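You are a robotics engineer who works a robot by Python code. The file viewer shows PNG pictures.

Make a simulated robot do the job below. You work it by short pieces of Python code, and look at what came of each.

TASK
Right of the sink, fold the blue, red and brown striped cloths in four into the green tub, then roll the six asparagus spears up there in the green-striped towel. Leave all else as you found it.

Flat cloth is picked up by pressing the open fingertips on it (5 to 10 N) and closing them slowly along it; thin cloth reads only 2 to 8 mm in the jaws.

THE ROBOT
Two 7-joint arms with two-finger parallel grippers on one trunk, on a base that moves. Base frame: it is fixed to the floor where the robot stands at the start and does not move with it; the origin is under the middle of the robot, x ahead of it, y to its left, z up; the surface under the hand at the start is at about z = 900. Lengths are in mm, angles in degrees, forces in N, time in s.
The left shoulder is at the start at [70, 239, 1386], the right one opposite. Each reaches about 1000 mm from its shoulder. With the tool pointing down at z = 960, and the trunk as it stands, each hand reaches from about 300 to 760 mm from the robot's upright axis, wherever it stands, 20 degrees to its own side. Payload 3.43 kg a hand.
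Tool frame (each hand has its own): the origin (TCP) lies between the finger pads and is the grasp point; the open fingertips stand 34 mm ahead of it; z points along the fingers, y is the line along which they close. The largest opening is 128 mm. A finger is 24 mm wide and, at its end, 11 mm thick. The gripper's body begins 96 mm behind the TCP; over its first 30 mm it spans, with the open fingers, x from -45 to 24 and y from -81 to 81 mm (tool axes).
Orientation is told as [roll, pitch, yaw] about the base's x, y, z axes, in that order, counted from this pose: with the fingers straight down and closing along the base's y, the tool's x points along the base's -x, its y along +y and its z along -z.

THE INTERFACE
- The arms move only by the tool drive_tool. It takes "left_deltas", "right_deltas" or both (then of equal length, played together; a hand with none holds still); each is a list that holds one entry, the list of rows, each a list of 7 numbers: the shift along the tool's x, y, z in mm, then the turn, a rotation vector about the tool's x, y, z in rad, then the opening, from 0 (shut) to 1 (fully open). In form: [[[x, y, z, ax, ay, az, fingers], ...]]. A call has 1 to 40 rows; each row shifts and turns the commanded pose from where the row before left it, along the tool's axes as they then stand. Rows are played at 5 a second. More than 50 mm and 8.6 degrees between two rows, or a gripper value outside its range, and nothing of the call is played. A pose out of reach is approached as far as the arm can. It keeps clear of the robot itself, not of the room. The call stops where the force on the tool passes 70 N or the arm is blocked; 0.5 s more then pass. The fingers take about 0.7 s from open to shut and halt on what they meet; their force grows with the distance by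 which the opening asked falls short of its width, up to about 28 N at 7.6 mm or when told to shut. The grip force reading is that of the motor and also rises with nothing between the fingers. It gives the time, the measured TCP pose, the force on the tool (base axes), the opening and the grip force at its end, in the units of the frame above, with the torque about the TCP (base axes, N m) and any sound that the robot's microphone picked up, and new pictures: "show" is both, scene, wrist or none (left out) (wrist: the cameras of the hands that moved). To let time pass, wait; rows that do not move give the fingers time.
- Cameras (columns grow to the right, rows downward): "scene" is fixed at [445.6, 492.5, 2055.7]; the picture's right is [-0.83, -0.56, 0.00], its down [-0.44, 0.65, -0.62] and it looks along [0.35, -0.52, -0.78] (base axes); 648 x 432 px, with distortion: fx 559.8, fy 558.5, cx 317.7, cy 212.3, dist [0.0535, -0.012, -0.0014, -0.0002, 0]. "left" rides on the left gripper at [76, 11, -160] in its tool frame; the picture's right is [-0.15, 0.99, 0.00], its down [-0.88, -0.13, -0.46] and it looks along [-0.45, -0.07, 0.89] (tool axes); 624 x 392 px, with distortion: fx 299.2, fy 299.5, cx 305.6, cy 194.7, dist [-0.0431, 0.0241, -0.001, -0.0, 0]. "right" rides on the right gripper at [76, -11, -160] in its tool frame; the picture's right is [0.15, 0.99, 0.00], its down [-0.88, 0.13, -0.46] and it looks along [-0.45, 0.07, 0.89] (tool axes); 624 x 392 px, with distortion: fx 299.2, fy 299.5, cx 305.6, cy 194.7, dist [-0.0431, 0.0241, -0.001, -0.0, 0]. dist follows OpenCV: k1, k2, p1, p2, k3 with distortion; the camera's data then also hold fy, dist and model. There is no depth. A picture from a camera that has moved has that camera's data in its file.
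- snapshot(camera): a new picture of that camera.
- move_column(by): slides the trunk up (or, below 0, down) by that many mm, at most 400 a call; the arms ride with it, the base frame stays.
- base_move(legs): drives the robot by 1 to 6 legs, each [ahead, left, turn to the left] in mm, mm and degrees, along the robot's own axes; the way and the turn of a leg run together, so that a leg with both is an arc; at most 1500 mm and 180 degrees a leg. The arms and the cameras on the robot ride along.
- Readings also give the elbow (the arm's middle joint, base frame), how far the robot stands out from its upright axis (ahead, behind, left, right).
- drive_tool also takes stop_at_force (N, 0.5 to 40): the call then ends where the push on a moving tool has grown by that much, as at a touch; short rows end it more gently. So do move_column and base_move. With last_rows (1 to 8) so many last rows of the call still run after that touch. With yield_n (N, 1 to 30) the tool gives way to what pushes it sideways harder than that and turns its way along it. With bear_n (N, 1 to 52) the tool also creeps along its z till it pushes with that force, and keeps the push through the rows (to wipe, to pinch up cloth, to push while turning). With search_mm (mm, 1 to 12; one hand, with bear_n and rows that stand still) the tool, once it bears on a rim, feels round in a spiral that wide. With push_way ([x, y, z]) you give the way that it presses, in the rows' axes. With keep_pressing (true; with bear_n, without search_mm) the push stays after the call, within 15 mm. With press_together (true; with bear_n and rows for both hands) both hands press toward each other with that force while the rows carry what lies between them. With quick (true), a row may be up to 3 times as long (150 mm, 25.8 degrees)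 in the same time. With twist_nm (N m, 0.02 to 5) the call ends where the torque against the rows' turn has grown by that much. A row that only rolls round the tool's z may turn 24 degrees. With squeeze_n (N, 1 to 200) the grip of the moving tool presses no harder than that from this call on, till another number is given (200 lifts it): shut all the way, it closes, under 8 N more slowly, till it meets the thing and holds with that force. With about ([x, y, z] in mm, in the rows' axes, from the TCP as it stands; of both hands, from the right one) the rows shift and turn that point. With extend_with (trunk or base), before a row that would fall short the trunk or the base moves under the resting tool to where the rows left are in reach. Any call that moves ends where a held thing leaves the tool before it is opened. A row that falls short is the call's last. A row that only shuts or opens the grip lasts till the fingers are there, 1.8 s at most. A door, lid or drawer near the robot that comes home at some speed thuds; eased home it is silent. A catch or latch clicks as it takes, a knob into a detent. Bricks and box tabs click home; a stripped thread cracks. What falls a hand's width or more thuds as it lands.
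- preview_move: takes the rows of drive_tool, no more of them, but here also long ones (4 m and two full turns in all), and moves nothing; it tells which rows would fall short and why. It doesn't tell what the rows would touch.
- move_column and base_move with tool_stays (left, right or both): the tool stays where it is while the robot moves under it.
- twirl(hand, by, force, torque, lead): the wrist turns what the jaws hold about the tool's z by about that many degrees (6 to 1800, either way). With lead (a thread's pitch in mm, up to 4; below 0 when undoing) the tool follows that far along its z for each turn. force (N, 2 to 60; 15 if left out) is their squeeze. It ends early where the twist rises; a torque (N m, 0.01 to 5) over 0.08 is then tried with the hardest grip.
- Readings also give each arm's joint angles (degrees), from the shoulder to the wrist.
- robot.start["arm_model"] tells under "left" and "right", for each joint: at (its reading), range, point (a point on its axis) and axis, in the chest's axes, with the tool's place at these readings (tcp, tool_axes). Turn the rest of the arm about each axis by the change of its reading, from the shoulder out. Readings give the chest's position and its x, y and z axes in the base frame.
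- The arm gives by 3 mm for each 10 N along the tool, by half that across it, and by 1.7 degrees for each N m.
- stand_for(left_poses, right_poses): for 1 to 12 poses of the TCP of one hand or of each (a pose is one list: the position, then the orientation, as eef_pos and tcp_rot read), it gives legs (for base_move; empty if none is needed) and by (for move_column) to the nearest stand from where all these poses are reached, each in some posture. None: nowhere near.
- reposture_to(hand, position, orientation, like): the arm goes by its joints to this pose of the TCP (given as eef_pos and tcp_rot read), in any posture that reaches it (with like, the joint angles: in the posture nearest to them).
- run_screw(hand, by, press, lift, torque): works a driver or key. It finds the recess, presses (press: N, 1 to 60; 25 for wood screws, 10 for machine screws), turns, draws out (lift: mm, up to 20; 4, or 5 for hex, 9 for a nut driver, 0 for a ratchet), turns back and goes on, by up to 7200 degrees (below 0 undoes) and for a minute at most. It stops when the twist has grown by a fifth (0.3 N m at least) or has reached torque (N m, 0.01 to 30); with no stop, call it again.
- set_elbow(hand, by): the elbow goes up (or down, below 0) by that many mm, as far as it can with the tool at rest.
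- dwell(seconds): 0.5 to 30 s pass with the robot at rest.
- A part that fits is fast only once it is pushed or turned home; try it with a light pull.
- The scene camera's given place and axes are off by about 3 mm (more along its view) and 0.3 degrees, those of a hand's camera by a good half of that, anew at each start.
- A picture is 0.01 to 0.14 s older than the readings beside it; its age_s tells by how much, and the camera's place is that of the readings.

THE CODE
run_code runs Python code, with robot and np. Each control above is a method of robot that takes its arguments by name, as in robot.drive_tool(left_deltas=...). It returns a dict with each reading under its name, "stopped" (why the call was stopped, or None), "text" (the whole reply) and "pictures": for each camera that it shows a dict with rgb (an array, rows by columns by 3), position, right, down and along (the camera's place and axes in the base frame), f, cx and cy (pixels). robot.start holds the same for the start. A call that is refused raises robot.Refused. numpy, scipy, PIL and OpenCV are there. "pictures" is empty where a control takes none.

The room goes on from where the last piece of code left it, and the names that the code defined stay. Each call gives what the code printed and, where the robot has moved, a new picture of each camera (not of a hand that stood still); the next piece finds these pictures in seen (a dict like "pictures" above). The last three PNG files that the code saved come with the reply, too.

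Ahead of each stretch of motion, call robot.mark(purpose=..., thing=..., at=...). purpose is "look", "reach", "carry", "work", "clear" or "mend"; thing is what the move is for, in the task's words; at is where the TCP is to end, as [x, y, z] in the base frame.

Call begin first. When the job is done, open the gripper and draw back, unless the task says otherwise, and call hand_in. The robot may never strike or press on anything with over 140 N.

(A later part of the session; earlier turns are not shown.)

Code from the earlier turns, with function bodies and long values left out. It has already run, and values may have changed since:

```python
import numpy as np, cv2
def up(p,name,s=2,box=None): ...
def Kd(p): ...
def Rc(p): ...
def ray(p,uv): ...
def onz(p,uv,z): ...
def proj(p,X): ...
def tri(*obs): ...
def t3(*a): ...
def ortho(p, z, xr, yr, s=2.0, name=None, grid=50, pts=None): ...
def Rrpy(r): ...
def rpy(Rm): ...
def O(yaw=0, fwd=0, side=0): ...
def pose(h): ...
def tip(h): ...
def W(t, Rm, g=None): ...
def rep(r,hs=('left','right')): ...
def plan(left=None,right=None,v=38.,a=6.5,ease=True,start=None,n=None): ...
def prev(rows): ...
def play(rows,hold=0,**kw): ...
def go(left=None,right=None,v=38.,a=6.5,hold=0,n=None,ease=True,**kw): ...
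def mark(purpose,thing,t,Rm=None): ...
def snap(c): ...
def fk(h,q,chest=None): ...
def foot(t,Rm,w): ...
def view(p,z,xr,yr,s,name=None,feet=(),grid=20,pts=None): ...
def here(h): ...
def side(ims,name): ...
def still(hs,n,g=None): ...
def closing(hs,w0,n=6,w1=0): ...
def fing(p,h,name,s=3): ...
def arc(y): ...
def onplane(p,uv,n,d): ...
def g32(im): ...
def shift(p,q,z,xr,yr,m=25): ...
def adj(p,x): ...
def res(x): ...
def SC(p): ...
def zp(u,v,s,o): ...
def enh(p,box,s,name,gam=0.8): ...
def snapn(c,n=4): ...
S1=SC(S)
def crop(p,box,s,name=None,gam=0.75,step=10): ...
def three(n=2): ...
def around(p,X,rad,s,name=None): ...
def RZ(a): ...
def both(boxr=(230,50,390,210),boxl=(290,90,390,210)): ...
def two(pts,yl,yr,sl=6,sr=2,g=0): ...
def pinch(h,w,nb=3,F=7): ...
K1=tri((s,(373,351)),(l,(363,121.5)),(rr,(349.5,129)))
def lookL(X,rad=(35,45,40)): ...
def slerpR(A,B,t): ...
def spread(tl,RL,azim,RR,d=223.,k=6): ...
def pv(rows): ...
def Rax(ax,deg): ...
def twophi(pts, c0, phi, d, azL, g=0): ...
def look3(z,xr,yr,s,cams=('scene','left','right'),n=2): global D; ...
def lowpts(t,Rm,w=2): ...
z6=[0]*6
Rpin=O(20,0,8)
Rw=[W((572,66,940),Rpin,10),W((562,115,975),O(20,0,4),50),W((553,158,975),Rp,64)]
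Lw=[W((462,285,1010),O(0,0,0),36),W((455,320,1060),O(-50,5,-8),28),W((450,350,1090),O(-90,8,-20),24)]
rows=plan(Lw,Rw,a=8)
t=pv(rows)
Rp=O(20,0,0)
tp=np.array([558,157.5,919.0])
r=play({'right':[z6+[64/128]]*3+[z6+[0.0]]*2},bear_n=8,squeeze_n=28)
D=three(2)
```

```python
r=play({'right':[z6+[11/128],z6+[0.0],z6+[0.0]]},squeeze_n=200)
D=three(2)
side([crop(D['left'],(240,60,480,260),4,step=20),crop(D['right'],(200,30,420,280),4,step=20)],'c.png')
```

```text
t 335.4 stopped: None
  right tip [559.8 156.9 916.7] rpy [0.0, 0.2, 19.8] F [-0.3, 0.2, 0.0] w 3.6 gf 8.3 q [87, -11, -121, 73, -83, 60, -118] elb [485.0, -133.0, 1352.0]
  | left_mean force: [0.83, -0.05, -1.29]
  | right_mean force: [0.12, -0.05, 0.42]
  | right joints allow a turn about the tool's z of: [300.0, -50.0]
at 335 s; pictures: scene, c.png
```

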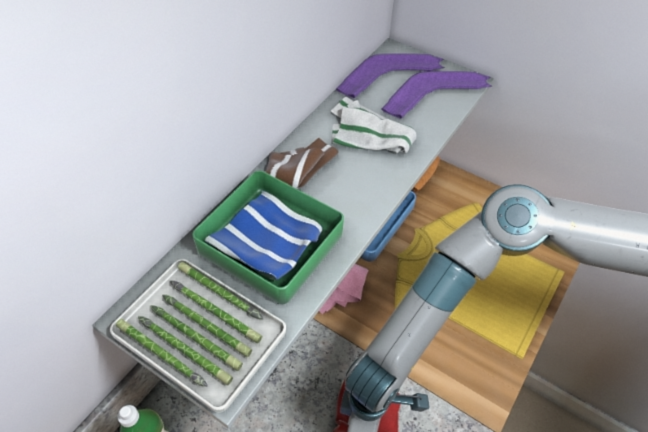

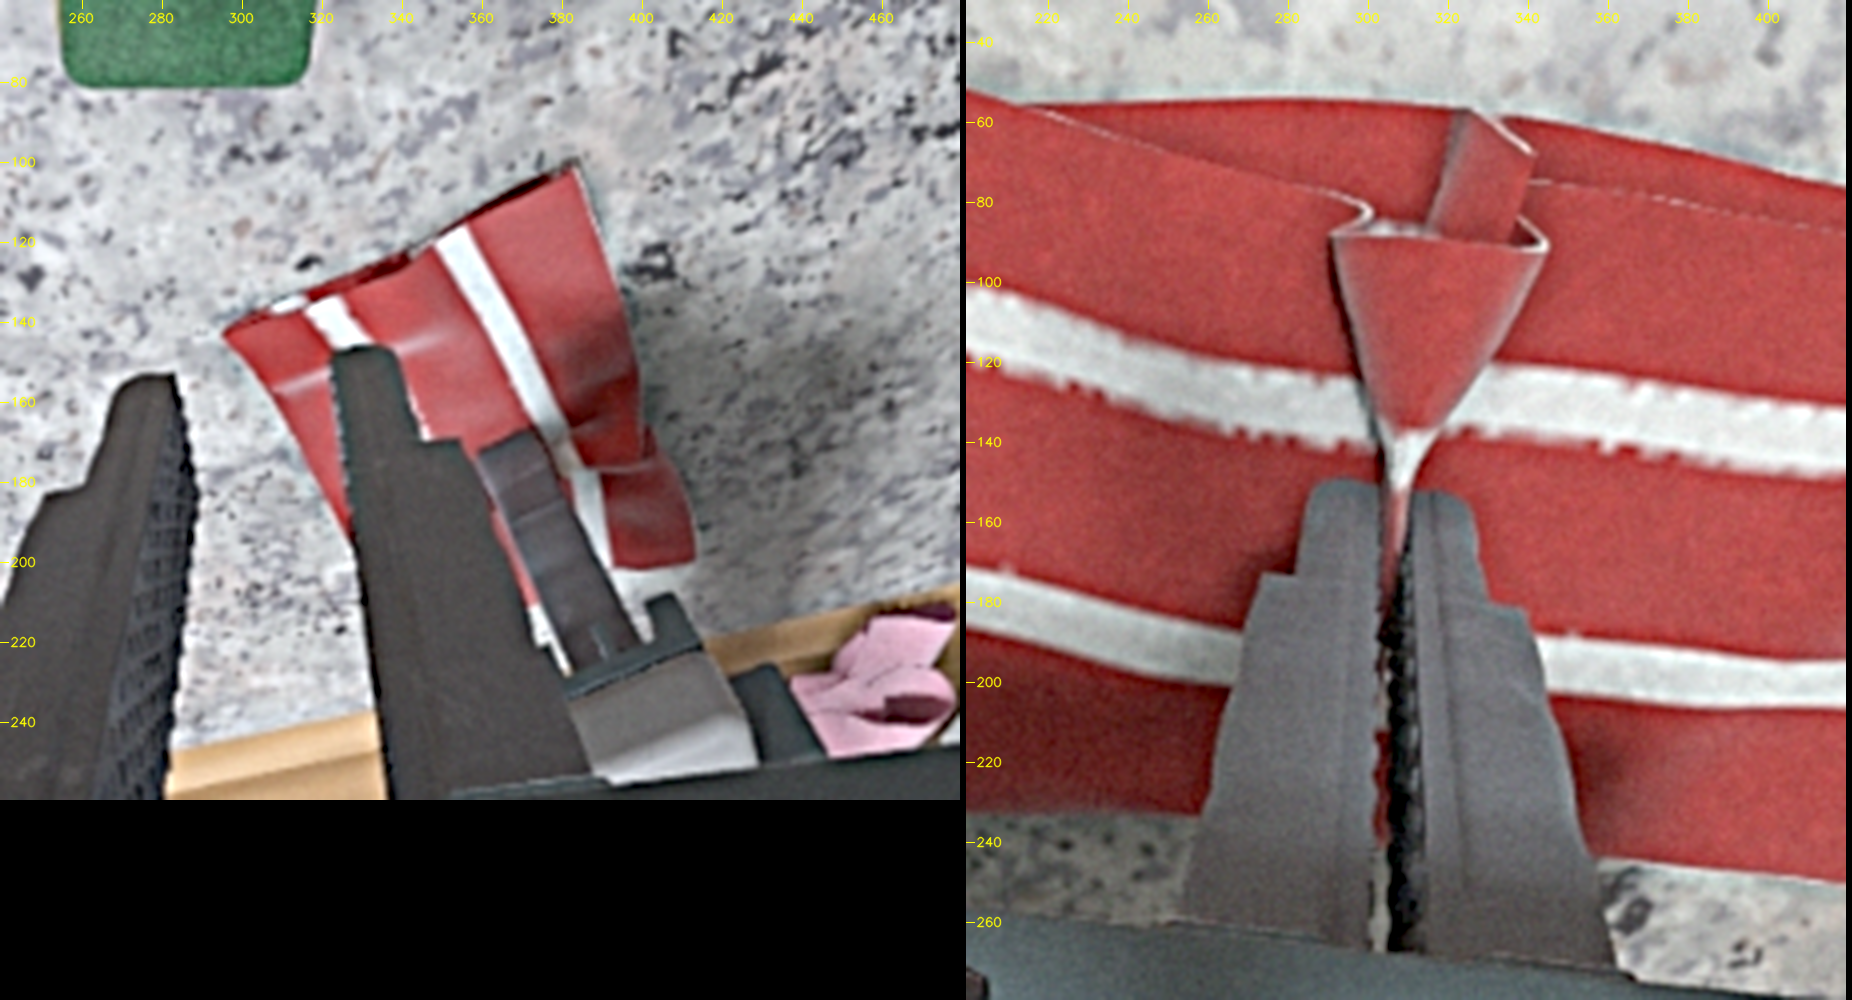

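```python
t0=tip('right')
mark('carry','red striped cloth',t0+[0,0,25],Rp)
r=go(right=[W(t0+[0,0,25],Rp,0)],v=7)
D=three(2)
side([crop(D['left'],(240,60,480,260),4,step=20),crop(D['right'],(130,20,500,280),3,step=20)],'c.png')
```

```text
t 337.0 stopped: None
  right tip [558.8 157.3 937.2] rpy [0.0, 0.2, 19.8] F [0.3, 0.4, -0.8] w 3.6 gf 8.8 q [89, -10, -120, 75, -82, 61, -117] elb [487.0, -137.1, 1367.0]
  | right joints allow a turn about the tool's z of: [300.0, -50.0]
at 337 s; pictures: scene, right
```

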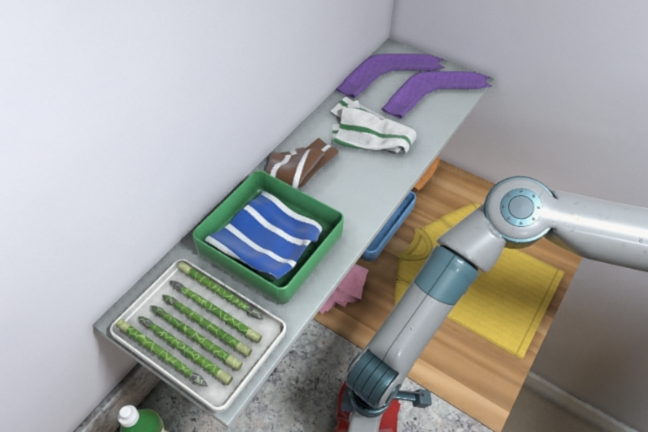

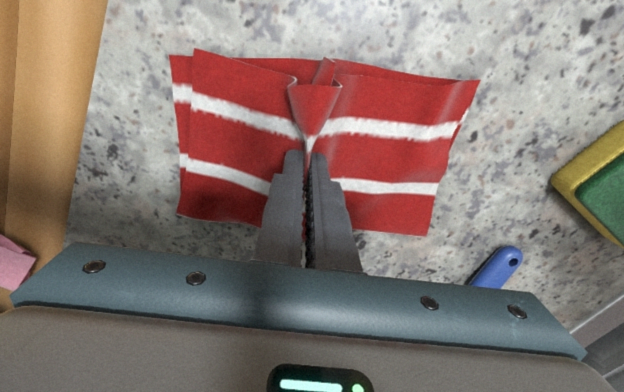

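```python
D=three(3)
side([view(D['right'],917,(430,680),(20,300),3.2),crop(D['right'],(270,40,370,160),6.5,step=20)],'d.png')
side([crop(D['left'],(240,60,480,260),4,step=20)],'e.png')
```

```text
at 337 s; pictures: d.png, e.png
```

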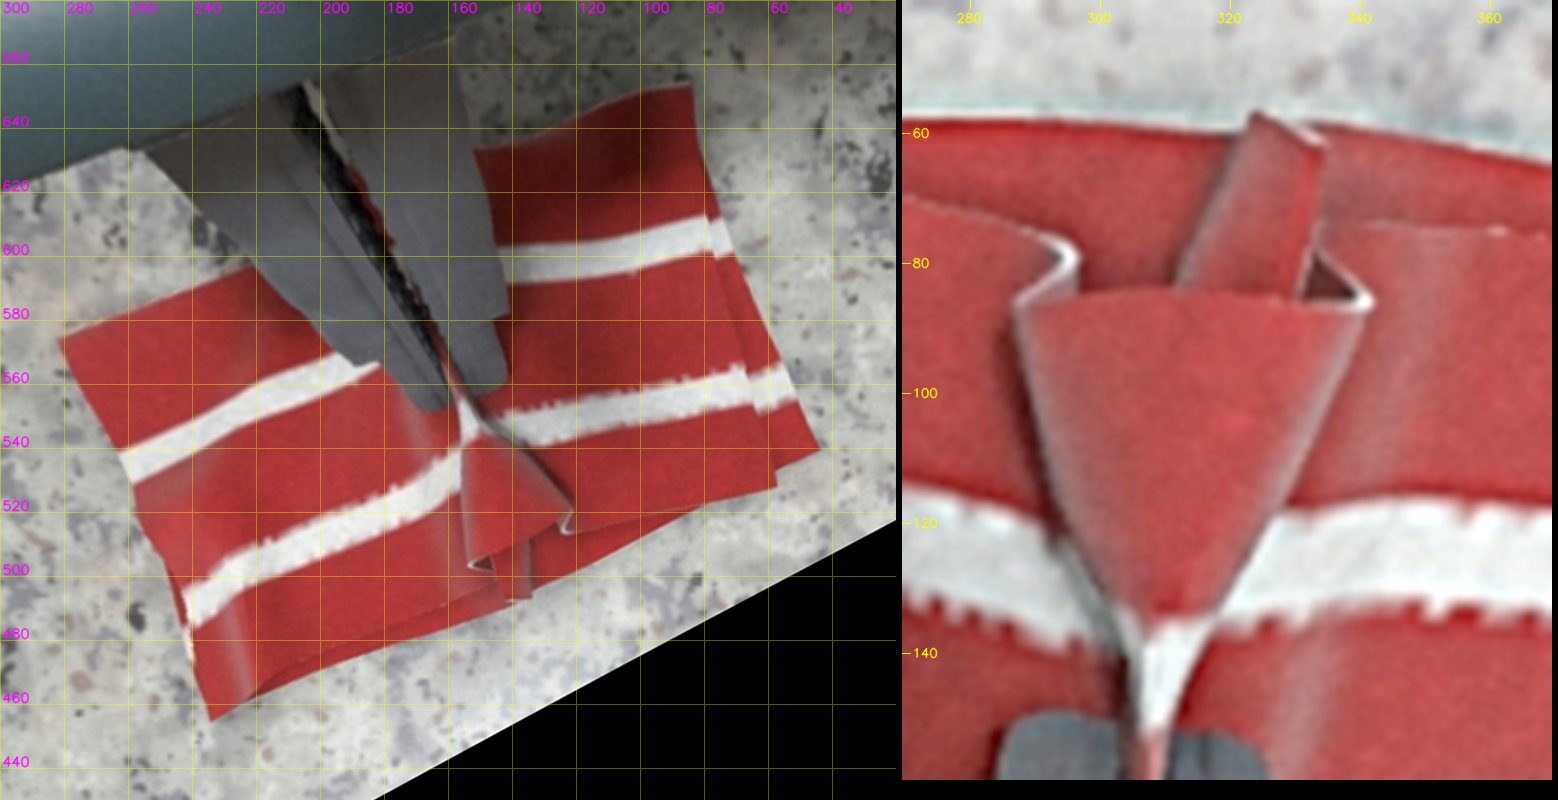

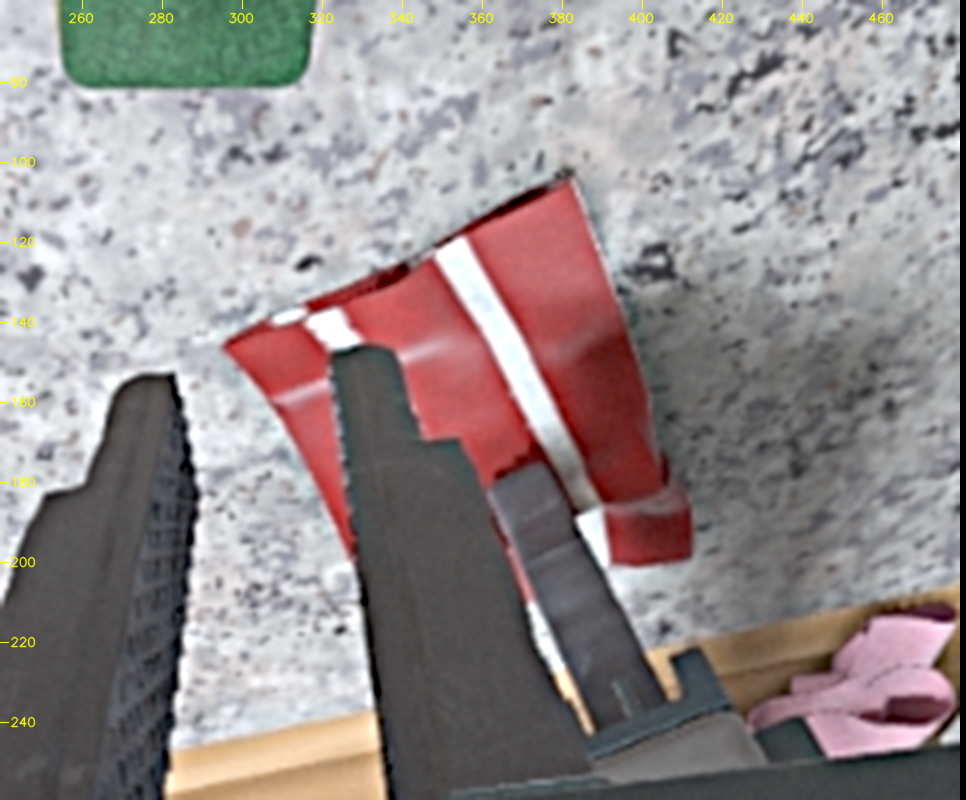

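```python
r=go(right=[W((558,157,968),Rp,0)],v=10)
D=three(2)
side([crop(D['left'],(240,60,480,260),4,step=20),crop(D['right'],(130,20,500,280),3,step=20)],'f.png')
```

```text
t 338.3 stopped: None
  right tip [557.6 157.  968. ] rpy [0.1, -0.3, 20.3] F [0.1, 0.3, -1.0] w 3.6 gf 8.6 q [92, -9, -118, 78, -82, 63, -116] elb [489.0, -144.0, 1389.0]
  | right joints allow a turn about the tool's z of: [270.0, -50.0]
at 338 s; pictures: scene, right
```

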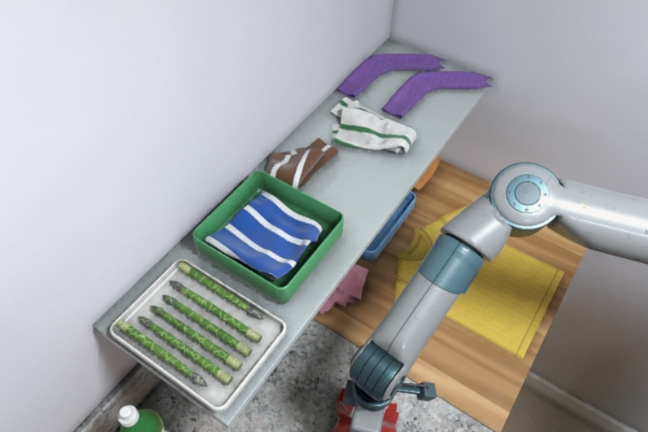

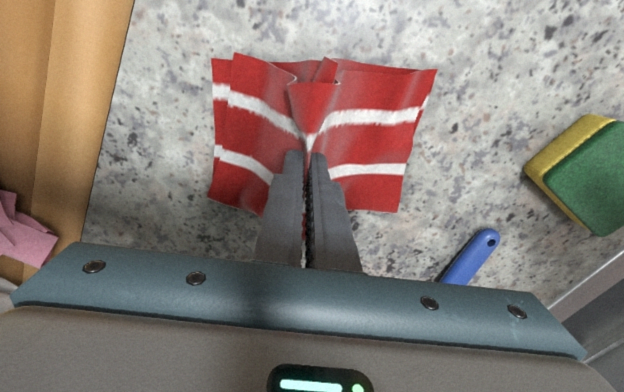

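```python
Rw=[W((556,155,1060),O(18,0,0),0),W((552,135,1170),O(-10,4,0),0),W((560,105,1290),O(-45,12,0),0),W((655,60,1405),O(-83,32,0),0),W((770,47,1420),O(-90,42,0),0),W((870,47,1395),O(-90,45,0),0),W((905,47,1368),O(-90,45,0),0)]
rows=plan(right=Rw,v=[28,38,38,38,38,32,20]);t=pv(rows);print(t)
if 'every row' in t:
    mark('carry','red striped cloth',Rw[-1][0],Rw[-1][1])
    r=play(rows,hold=2)
    D=three(2)
    side([crop(D['scene'],(180,130,380,320),4.5,step=20),crop(D['right'],(130,0,500,280),2.6,step=20)],'g.png')
```

```text
n=30 every row is in reach
t 344.9 stopped: None
  right tip [ 905.3   48.2 1368.9] rpy [45.0, -0.2, -89.9] F [-1.1, 2.0, -0.1] w 3.6 gf 8.0 q [118, -5, -124, 51, -83, 55, -32] elb [452.0, -175.0, 1575.0]
  | left_mean force: [0.8, 0.07, -1.27]
  | right_mean force: [-1.34, 1.66, -0.3]
  | right joints allow a turn about the tool's z of: [210.0, -140.0]
at 346 s; pictures: scene, right, g.png
```

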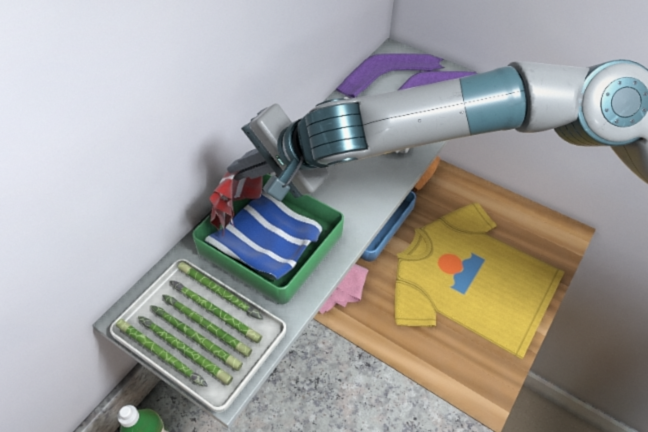

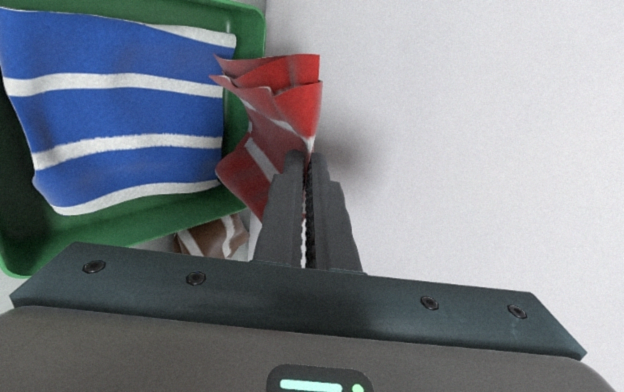

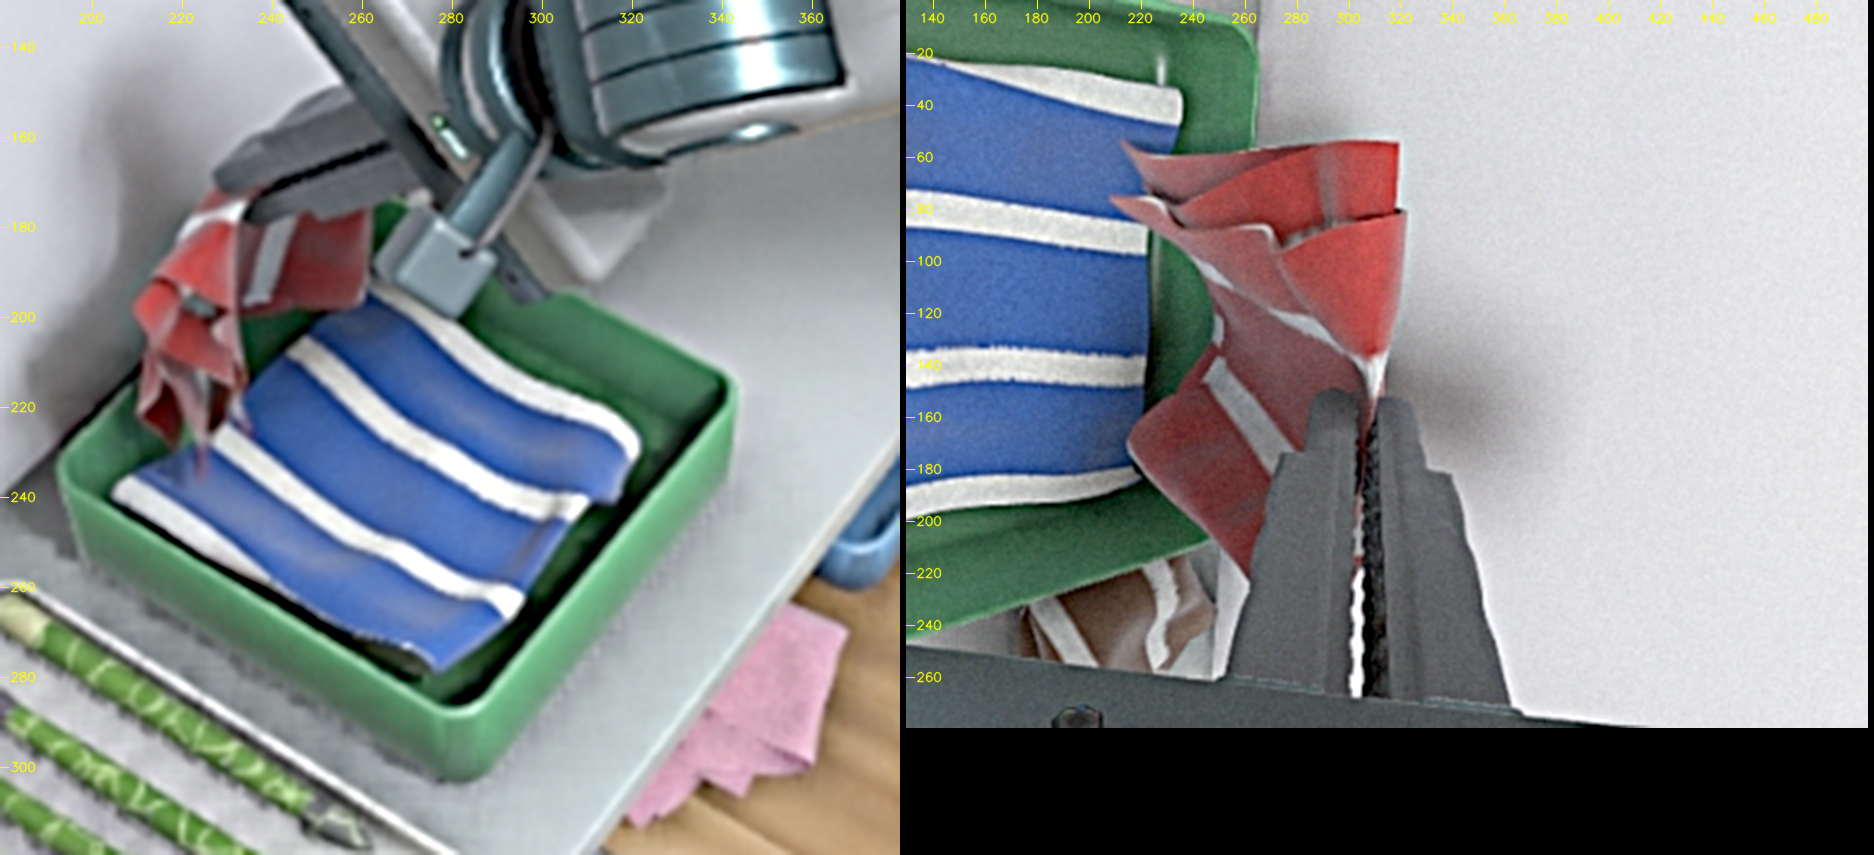

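```python
for a_,b_ in(((215,170),(261,196)),((213,54),(224,234)),((209,77),(235,228))):
    print(tri((D['right'],a_),(D['scene'],b_)))
for a_,b_ in(((235,34),(205,238)),((221,181),(259,190))):
    print('blue',tri((D['right'],a_),(D['scene'],b_)))
```

```text
(array([ 880.3,   17.6, 1292.3]), [0.1, 0.1])
(array([ 896.8,  103.3, 1260.2]), [1.1, 1.1])
(array([ 885.5,   87.4, 1270.8]), [0.7, 0.7])
blue (array([ 929.9,  119.7, 1240.2]), [1.4, 1.4])
blue (array([ 933.5,  -36.9, 1218.7]), [1.8, 1.8])
at 346 s; pictures: none, as the robot has not moved
```

```python
Rw=[W((924,45,1358),O(-90,46,0),0),W((912,45,1338),O(-90,46,0),0),W((884,45,1316),O(-90,45,0),0),W((850,45,1288),O(-90,43,0),0),W((824,45,1264),O(-90,41,0),0),W((812,45,1254),O(-90,40,0),0)]
rows=plan(right=Rw,v=[14,16,20,20,18,12]);t=pv(rows);print(t)
if 'every row' in t:
    mark('carry','red striped cloth',Rw[-1][0],Rw[-1][1])
    r=play(rows,hold=1)
    D=three(2)
    side([crop(D['scene'],(180,130,380,320),4.5,step=20),crop(D['right'],(130,0,500,280),2.6,step=20)],'h.png')
```

```text
n=12 every row is in reach
t 348.8 stopped: None
  right tip [ 811.8   45.6 1253. ] rpy [40.3, 0.1, -89.9] F [-0.9, 1.2, 0.1] w 3.6 gf 8.4 q [120, 0, -127, 80, -95, 52, -6] elb [452.0, -217.0, 1584.0]
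  | right joints allow a turn about the tool's z of: [180.0, -160.0]
at 349 s; pictures: scene, right, h.png
```

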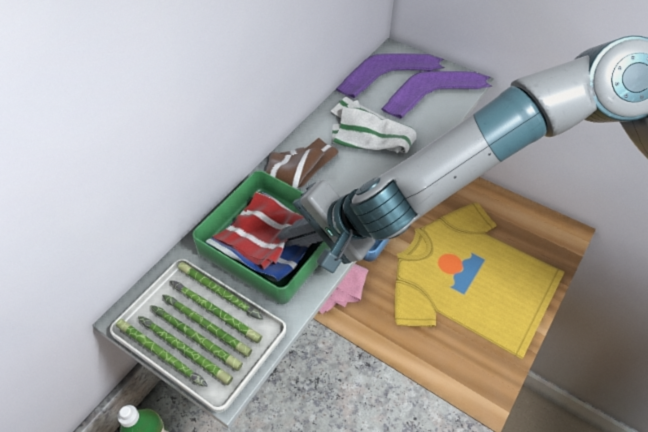

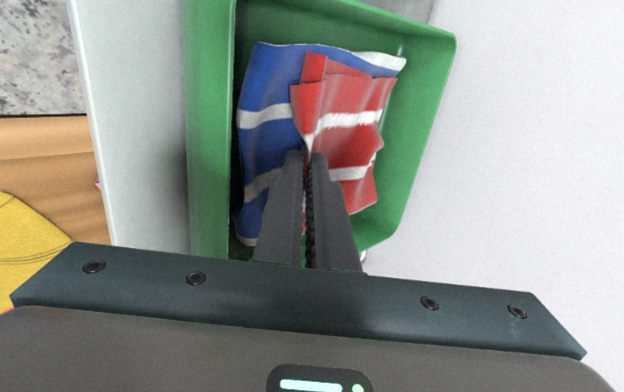

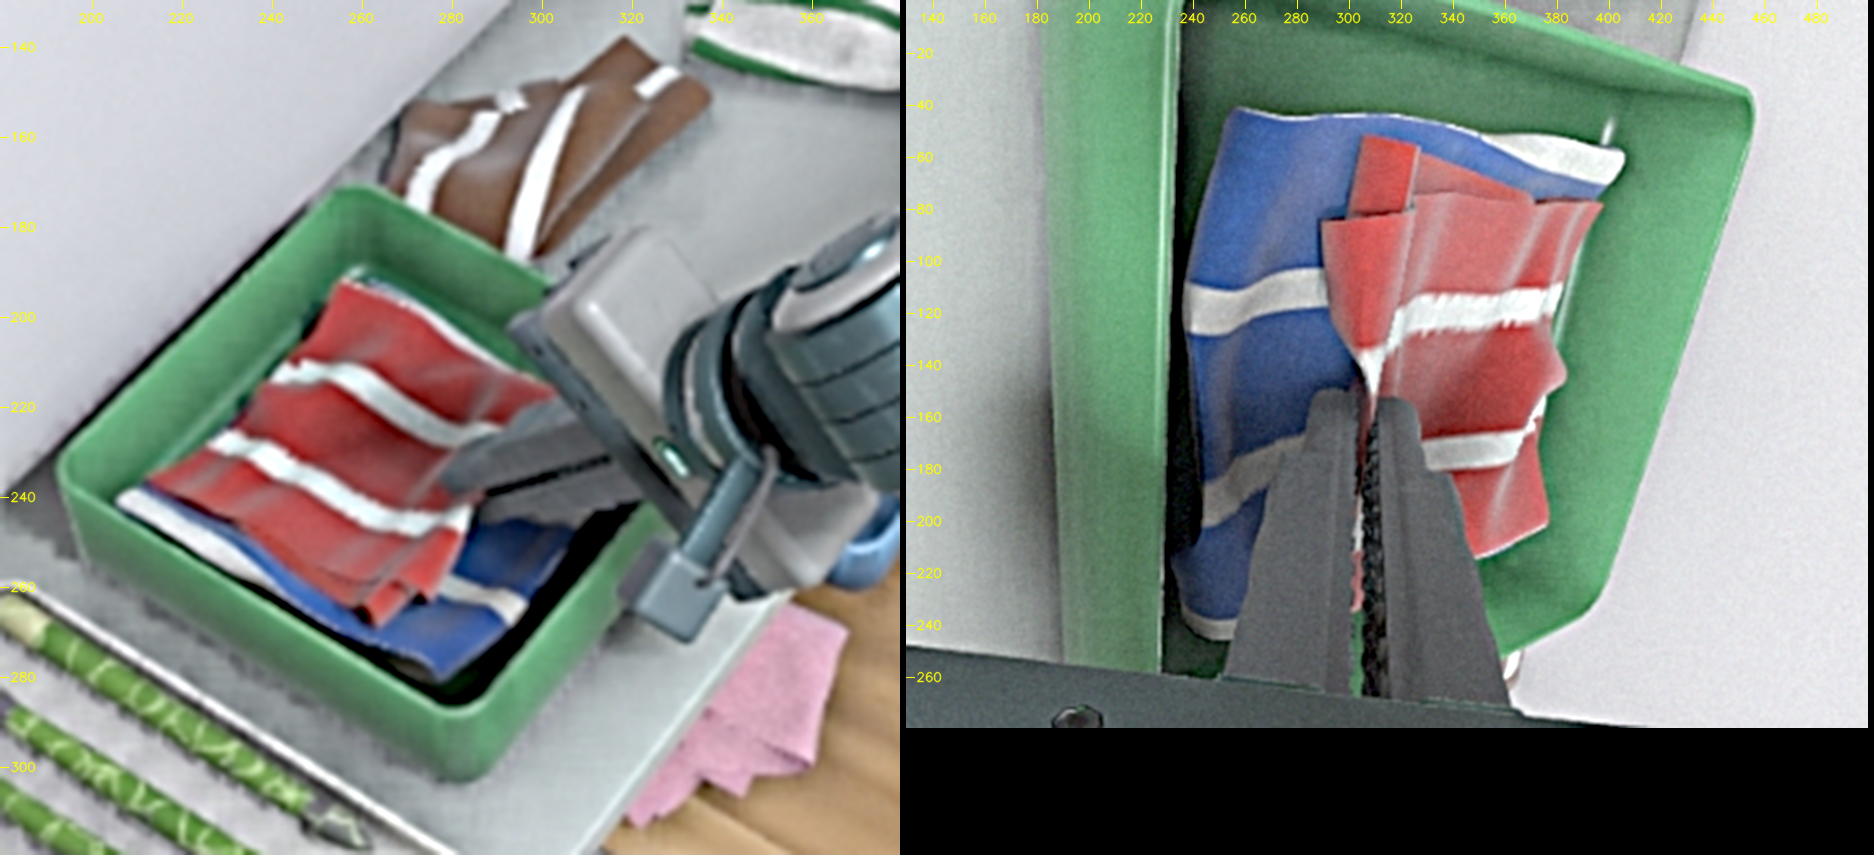

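```python
Rc=pose('right')[1];t0=tip('right')
Rw=[W(t0+[-2,0,1],Rc,15)]
rows0=plan(right=Rw,n=2,ease=False)
Rw2=[W((800,45,1260),Rc,15),W((778,42,1298),Rc,15),W((775,0,1345),O(-70,36,0),24),W((810,-110,1335),O(-25,28,0),32),W((850,-178,1290),O(0,24,0),32)]
rows1=plan(right=Rw2,v=[8,22,34,38,34],a=7.5,start={'right':Rw[0]})
rows={'right':rows0['right']+rows1['right']}
t=pv(rows);print(t)
if 'every row' in t:
    mark('clear','red striped cloth',Rw2[1][0],Rc)
    n1=7
    r=play({'right':rows['right']}) if False else None
    mark('reach','brown striped cloth',Rw2[-1][0],Rw2[-1][1])
    r=play(rows,hold=1)
    D=three(3)
    side([crop(D['scene'],(180,130,380,320),4.5,step=20),crop(D['right'],(130,0,500,280),2.6,step=20)],'a.png')
```

```text
n=22 every row is in reach
t 353.9 stopped: None
  right tip [ 849.5 -178.2 1289.8] rpy [-0.3, -23.8, -0.1] F [-1.1, 1.6, -0.2] w 30.9 gf 0.0 q [115, 20, -116, 64, -78, 67, -139] elb [450.0, -361.0, 1548.0]
  | right joints allow a turn about the tool's z of: [320.0, -30.0]
at 354 s; pictures: scene, right, a.png
```

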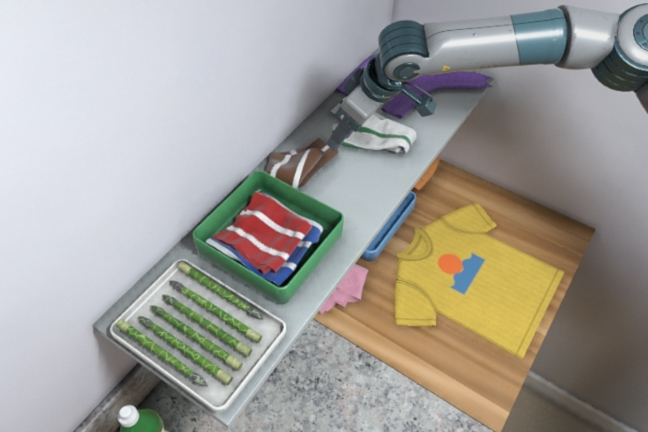

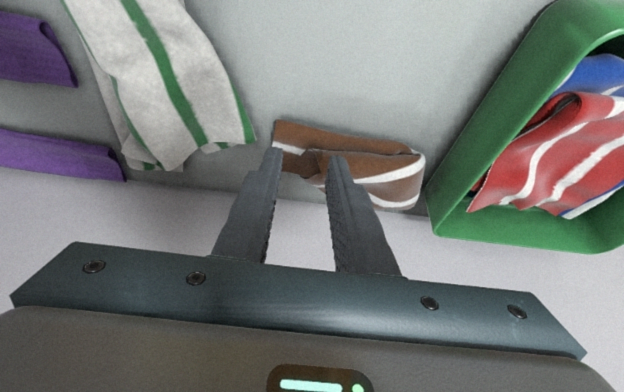

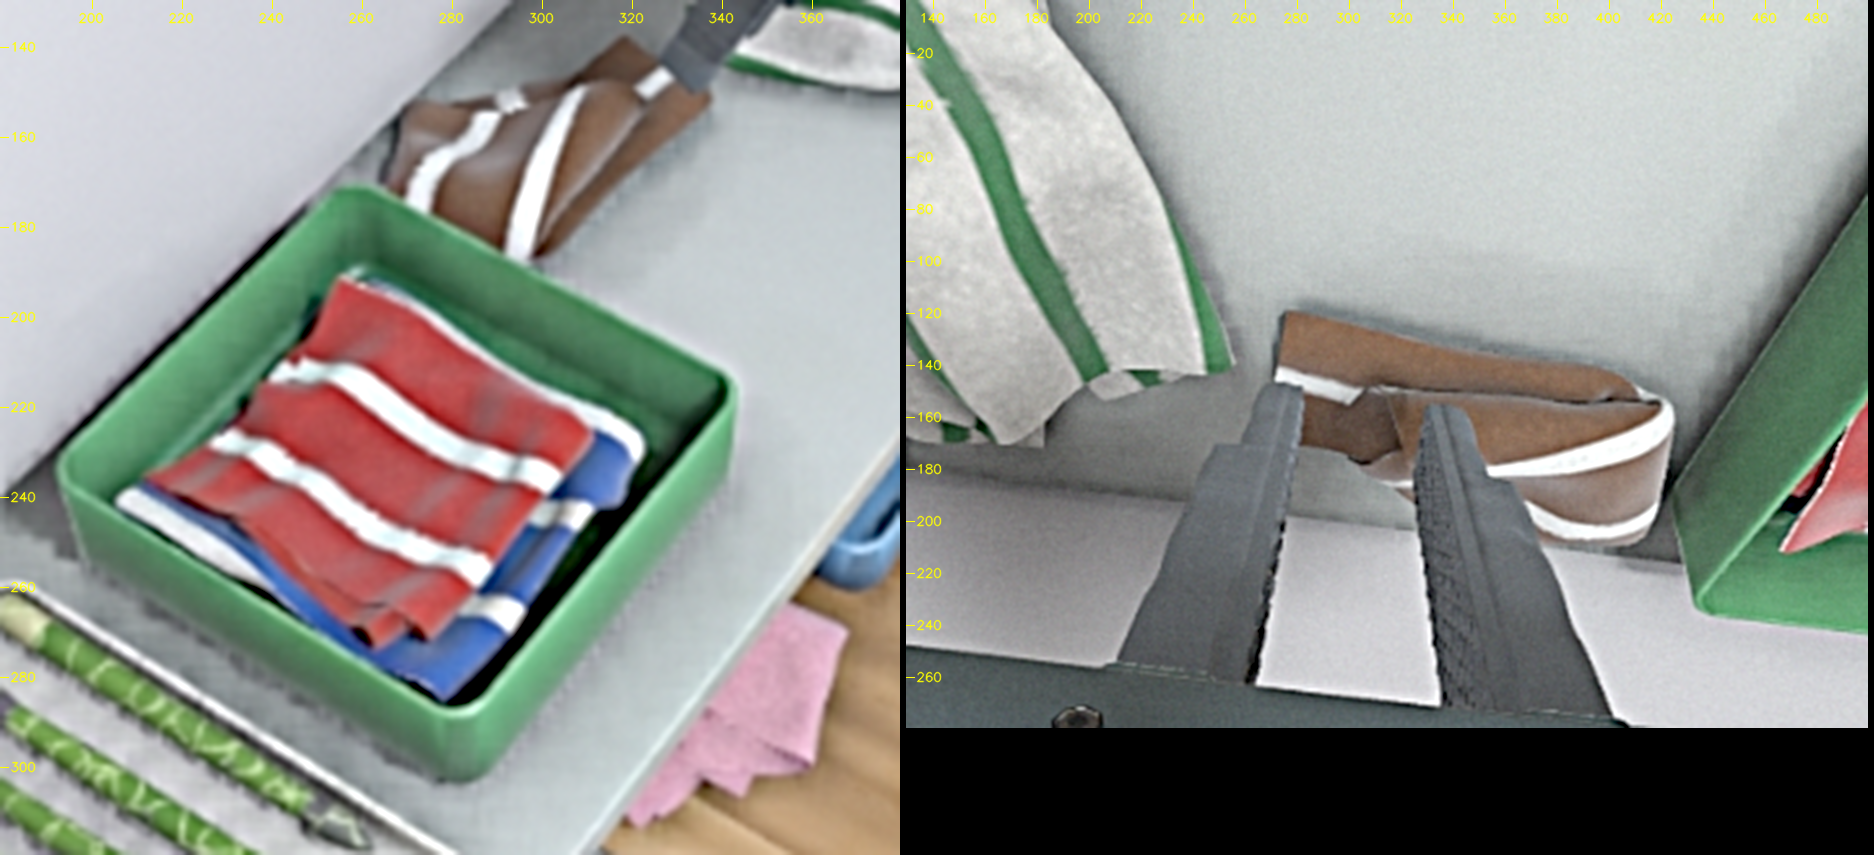

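```python
K1=tri((D['right'],(276.5,119.5)),(D['scene'],(337.5,151)));print(K1)
print(tri((D['right'],(308,149)),(D['scene'],(322,151))))
side([view(D['right'],1221,(830,980),(-250,-40),4.2),view(S1,1221,(830,980),(-250,-40),4.2)],'b.png')
side([crop(D['right'],(260,105,440,215),8,step=20)],'c.png')
for fw in(16,18,20,22):
    print(fw,pv(plan(right=[W((878,-184,1226),O(0,fw,0),32)])))
```

```text
Traceback (most recent call last):
  File "code128", line 1, in <module>
    K1=tri((D['right'],(276.5,119.5)),(D['scene'],(337.5,151)));print(K1)
  File "code2", line 21, in tri
    o,v=ray(p,uv);M=np.eye(3)-np.outer(v,v);A+=M;b+=M@o;rs.append((o,v))
        ~~~^^^^^^
  File "code2", line 10, in ray
    v=Rc(p).T@np.array([n[0],n[1],1.]); return np.array(p['position'],float),v/np.linalg.norm(v)
      ~~^^^
TypeError: 'numpy.ndarray' object is not callable
at 354 s; pictures: none, as the robot has not moved
```

```python
def Rc(p): return np.array([p['right'],p['down'],p['along']],float)
K1=tri((D['right'],(276.5,119.5)),(D['scene'],(337.5,151)));print(K1)
print(tri((D['right'],(308,149)),(D['scene'],(322,151))))
side([view(D['right'],1221,(830,980),(-250,-40),4.2),view(S1,1221,(830,980),(-250,-40),4.2)],'b.png')
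side([crop(D['right'],(260,105,440,215),8,step=20)],'c.png')
for fw in(16,18,20,22):
    print(fw,pv(plan(right=[W((878,-184,1226),O(0,fw,0),32)])))
```

```text
(array([ 862.6, -207.4, 1227.4]), [0.7, 0.7])
(array([ 880.5, -177.5, 1240.5]), [1.8, 1.8])
16 n=4 every row is in reach
18 n=4 every row is in reach
20 n=4 every row is in reach
22 n=4 every row is in reach
at 354 s; pictures: scene, b.png, c.png
```

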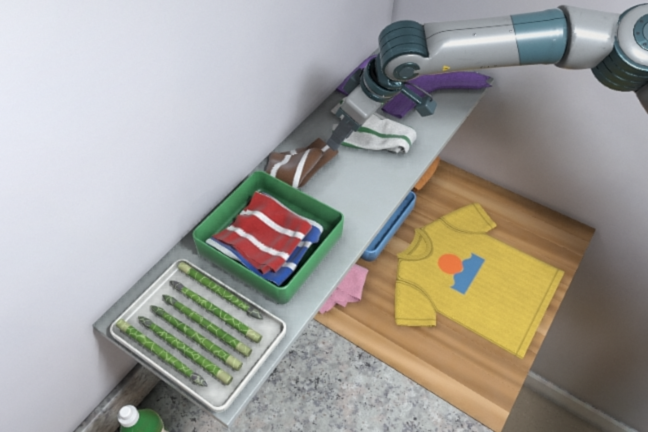

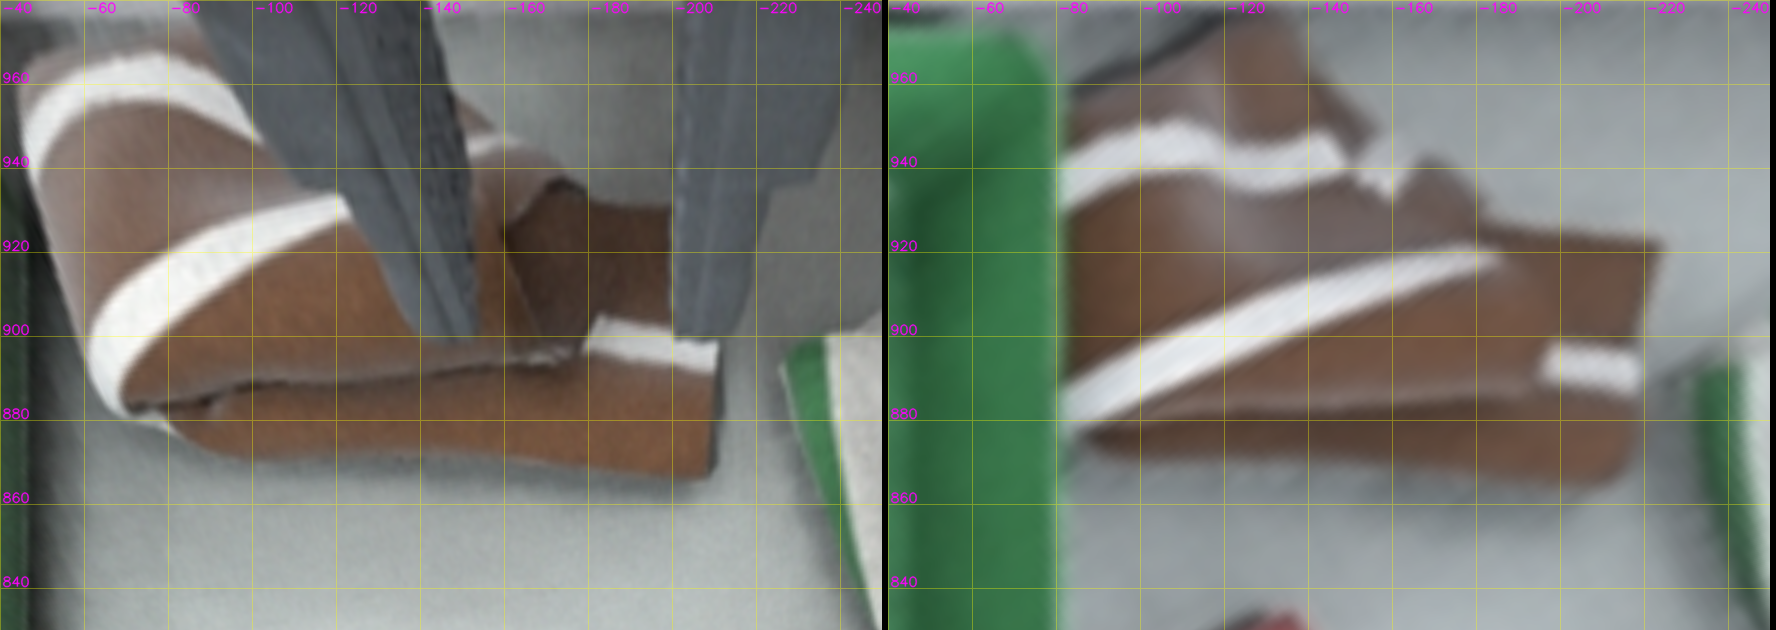

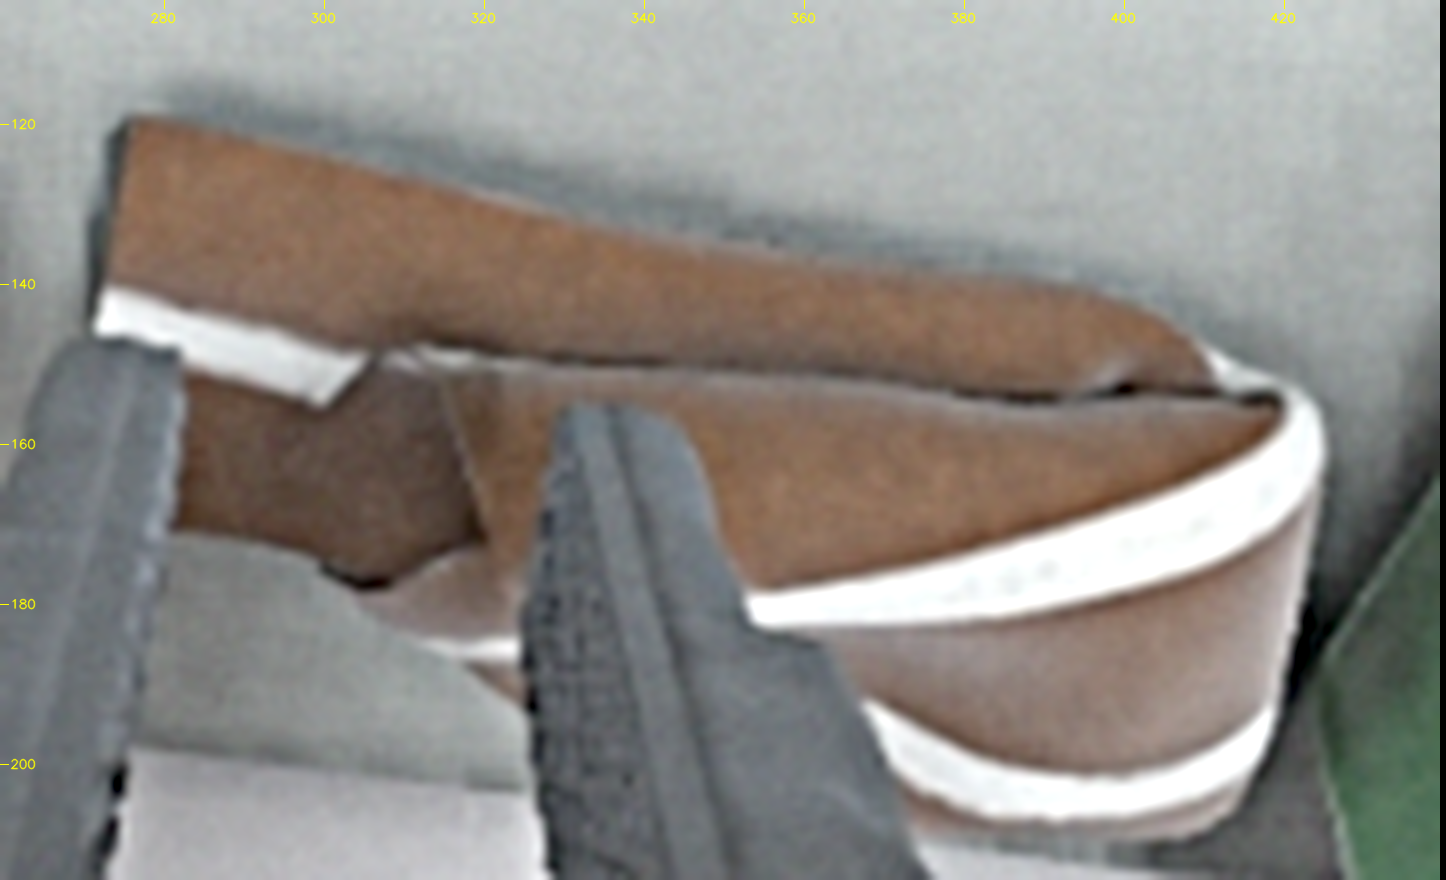

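```python
for fw in(6,8,10,12,14):
    print(fw,pv(plan(right=[W((872,-184,1245),RZ(-5)@O(0,fw+3,0),30),W((881,-184,1221),RZ(-5)@O(0,fw,0),30)])))
```

```text
6 n=5 right hand would fall short: row 4, 5 (row 4: the arm is stretched; short by 11.0 mm and 2.0 degrees; no clear posture reaches the last pose from here; it does with the base 100.0 mm ahead and 0.0 to the left; it does with the tool turned by [19.0, -23.0, 2.0] degrees about the base axes)
8 n=5 right hand would fall short: row 4, 5 (row 4: the arm is stretched; short by 3.0 mm and 0.0 degrees; no clear posture reaches the last pose from here; it does with the base 100.0 mm ahead and 0.0 to the left; it does with the tool turned by [19.0, -23.0, 3.0] degrees about the base axes)
10 n=4 right hand would fall short: row 4 (row 4: the arm is stretched; short by 4.0 mm and 0.0 degrees; the last pose is in reach with the trunk moved by 50.0 mm)
12 n=4 every row is in reach
14 n=4 every row is in reach
at 354 s; pictures: scene
```

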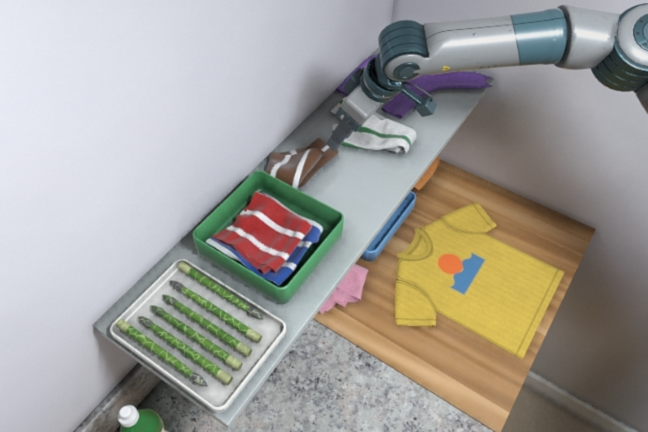

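```python
Rb=RZ(-5)@O(0,14,0)
mark('reach','brown striped cloth',(881,-184,1226),Rb)
r=go(right=[W((860,-182,1250),RZ(-5)@O(0,17,0),30),W((868,-183,1234),Rb,30),W((879.5,-184,1231.5),Rb,30)],v=[22,12,8])
r=play({'right':[z6+[30/128]]*4+[z6+[18/128],z6+[0.0]]},bear_n=7)
D=three(2)
side([crop(D['scene'],(260,110,380,210),8,step=20),crop(D['right'],(230,80,450,240),4.5,step=20)],'d.png')
```

```text
t 356.7 stopped: None
  right tip [ 879.3 -183.2 1231. ] rpy [0.0, -13.9, -4.9] F [-0.8, 0.9, 0.2] w 29.9 gf 0.0 q [104, 10, -114, 36, -71, 77, -152] elb [487.0, -282.0, 1483.0]
  | right joints allow a turn about the tool's z of: [330.0, -20.0]
t 359.1 stopped: None
  right tip [ 882.3 -183.7 1222.4] rpy [0.3, -14.2, -5.1] F [-0.9, 1.6, 7.1] w 6.8 gf 19.4 q [104, 10, -114, 35, -71, 76, -152] elb [489.0, -281.0, 1476.0]
  | left_mean force: [0.93, 0.01, -1.05]
  | right_mean force: [-0.68, 1.16, 4.32]
  | right joints allow a turn about the tool's z of: [330.0, -20.0]
at 359 s; pictures: scene, right, d.png
```

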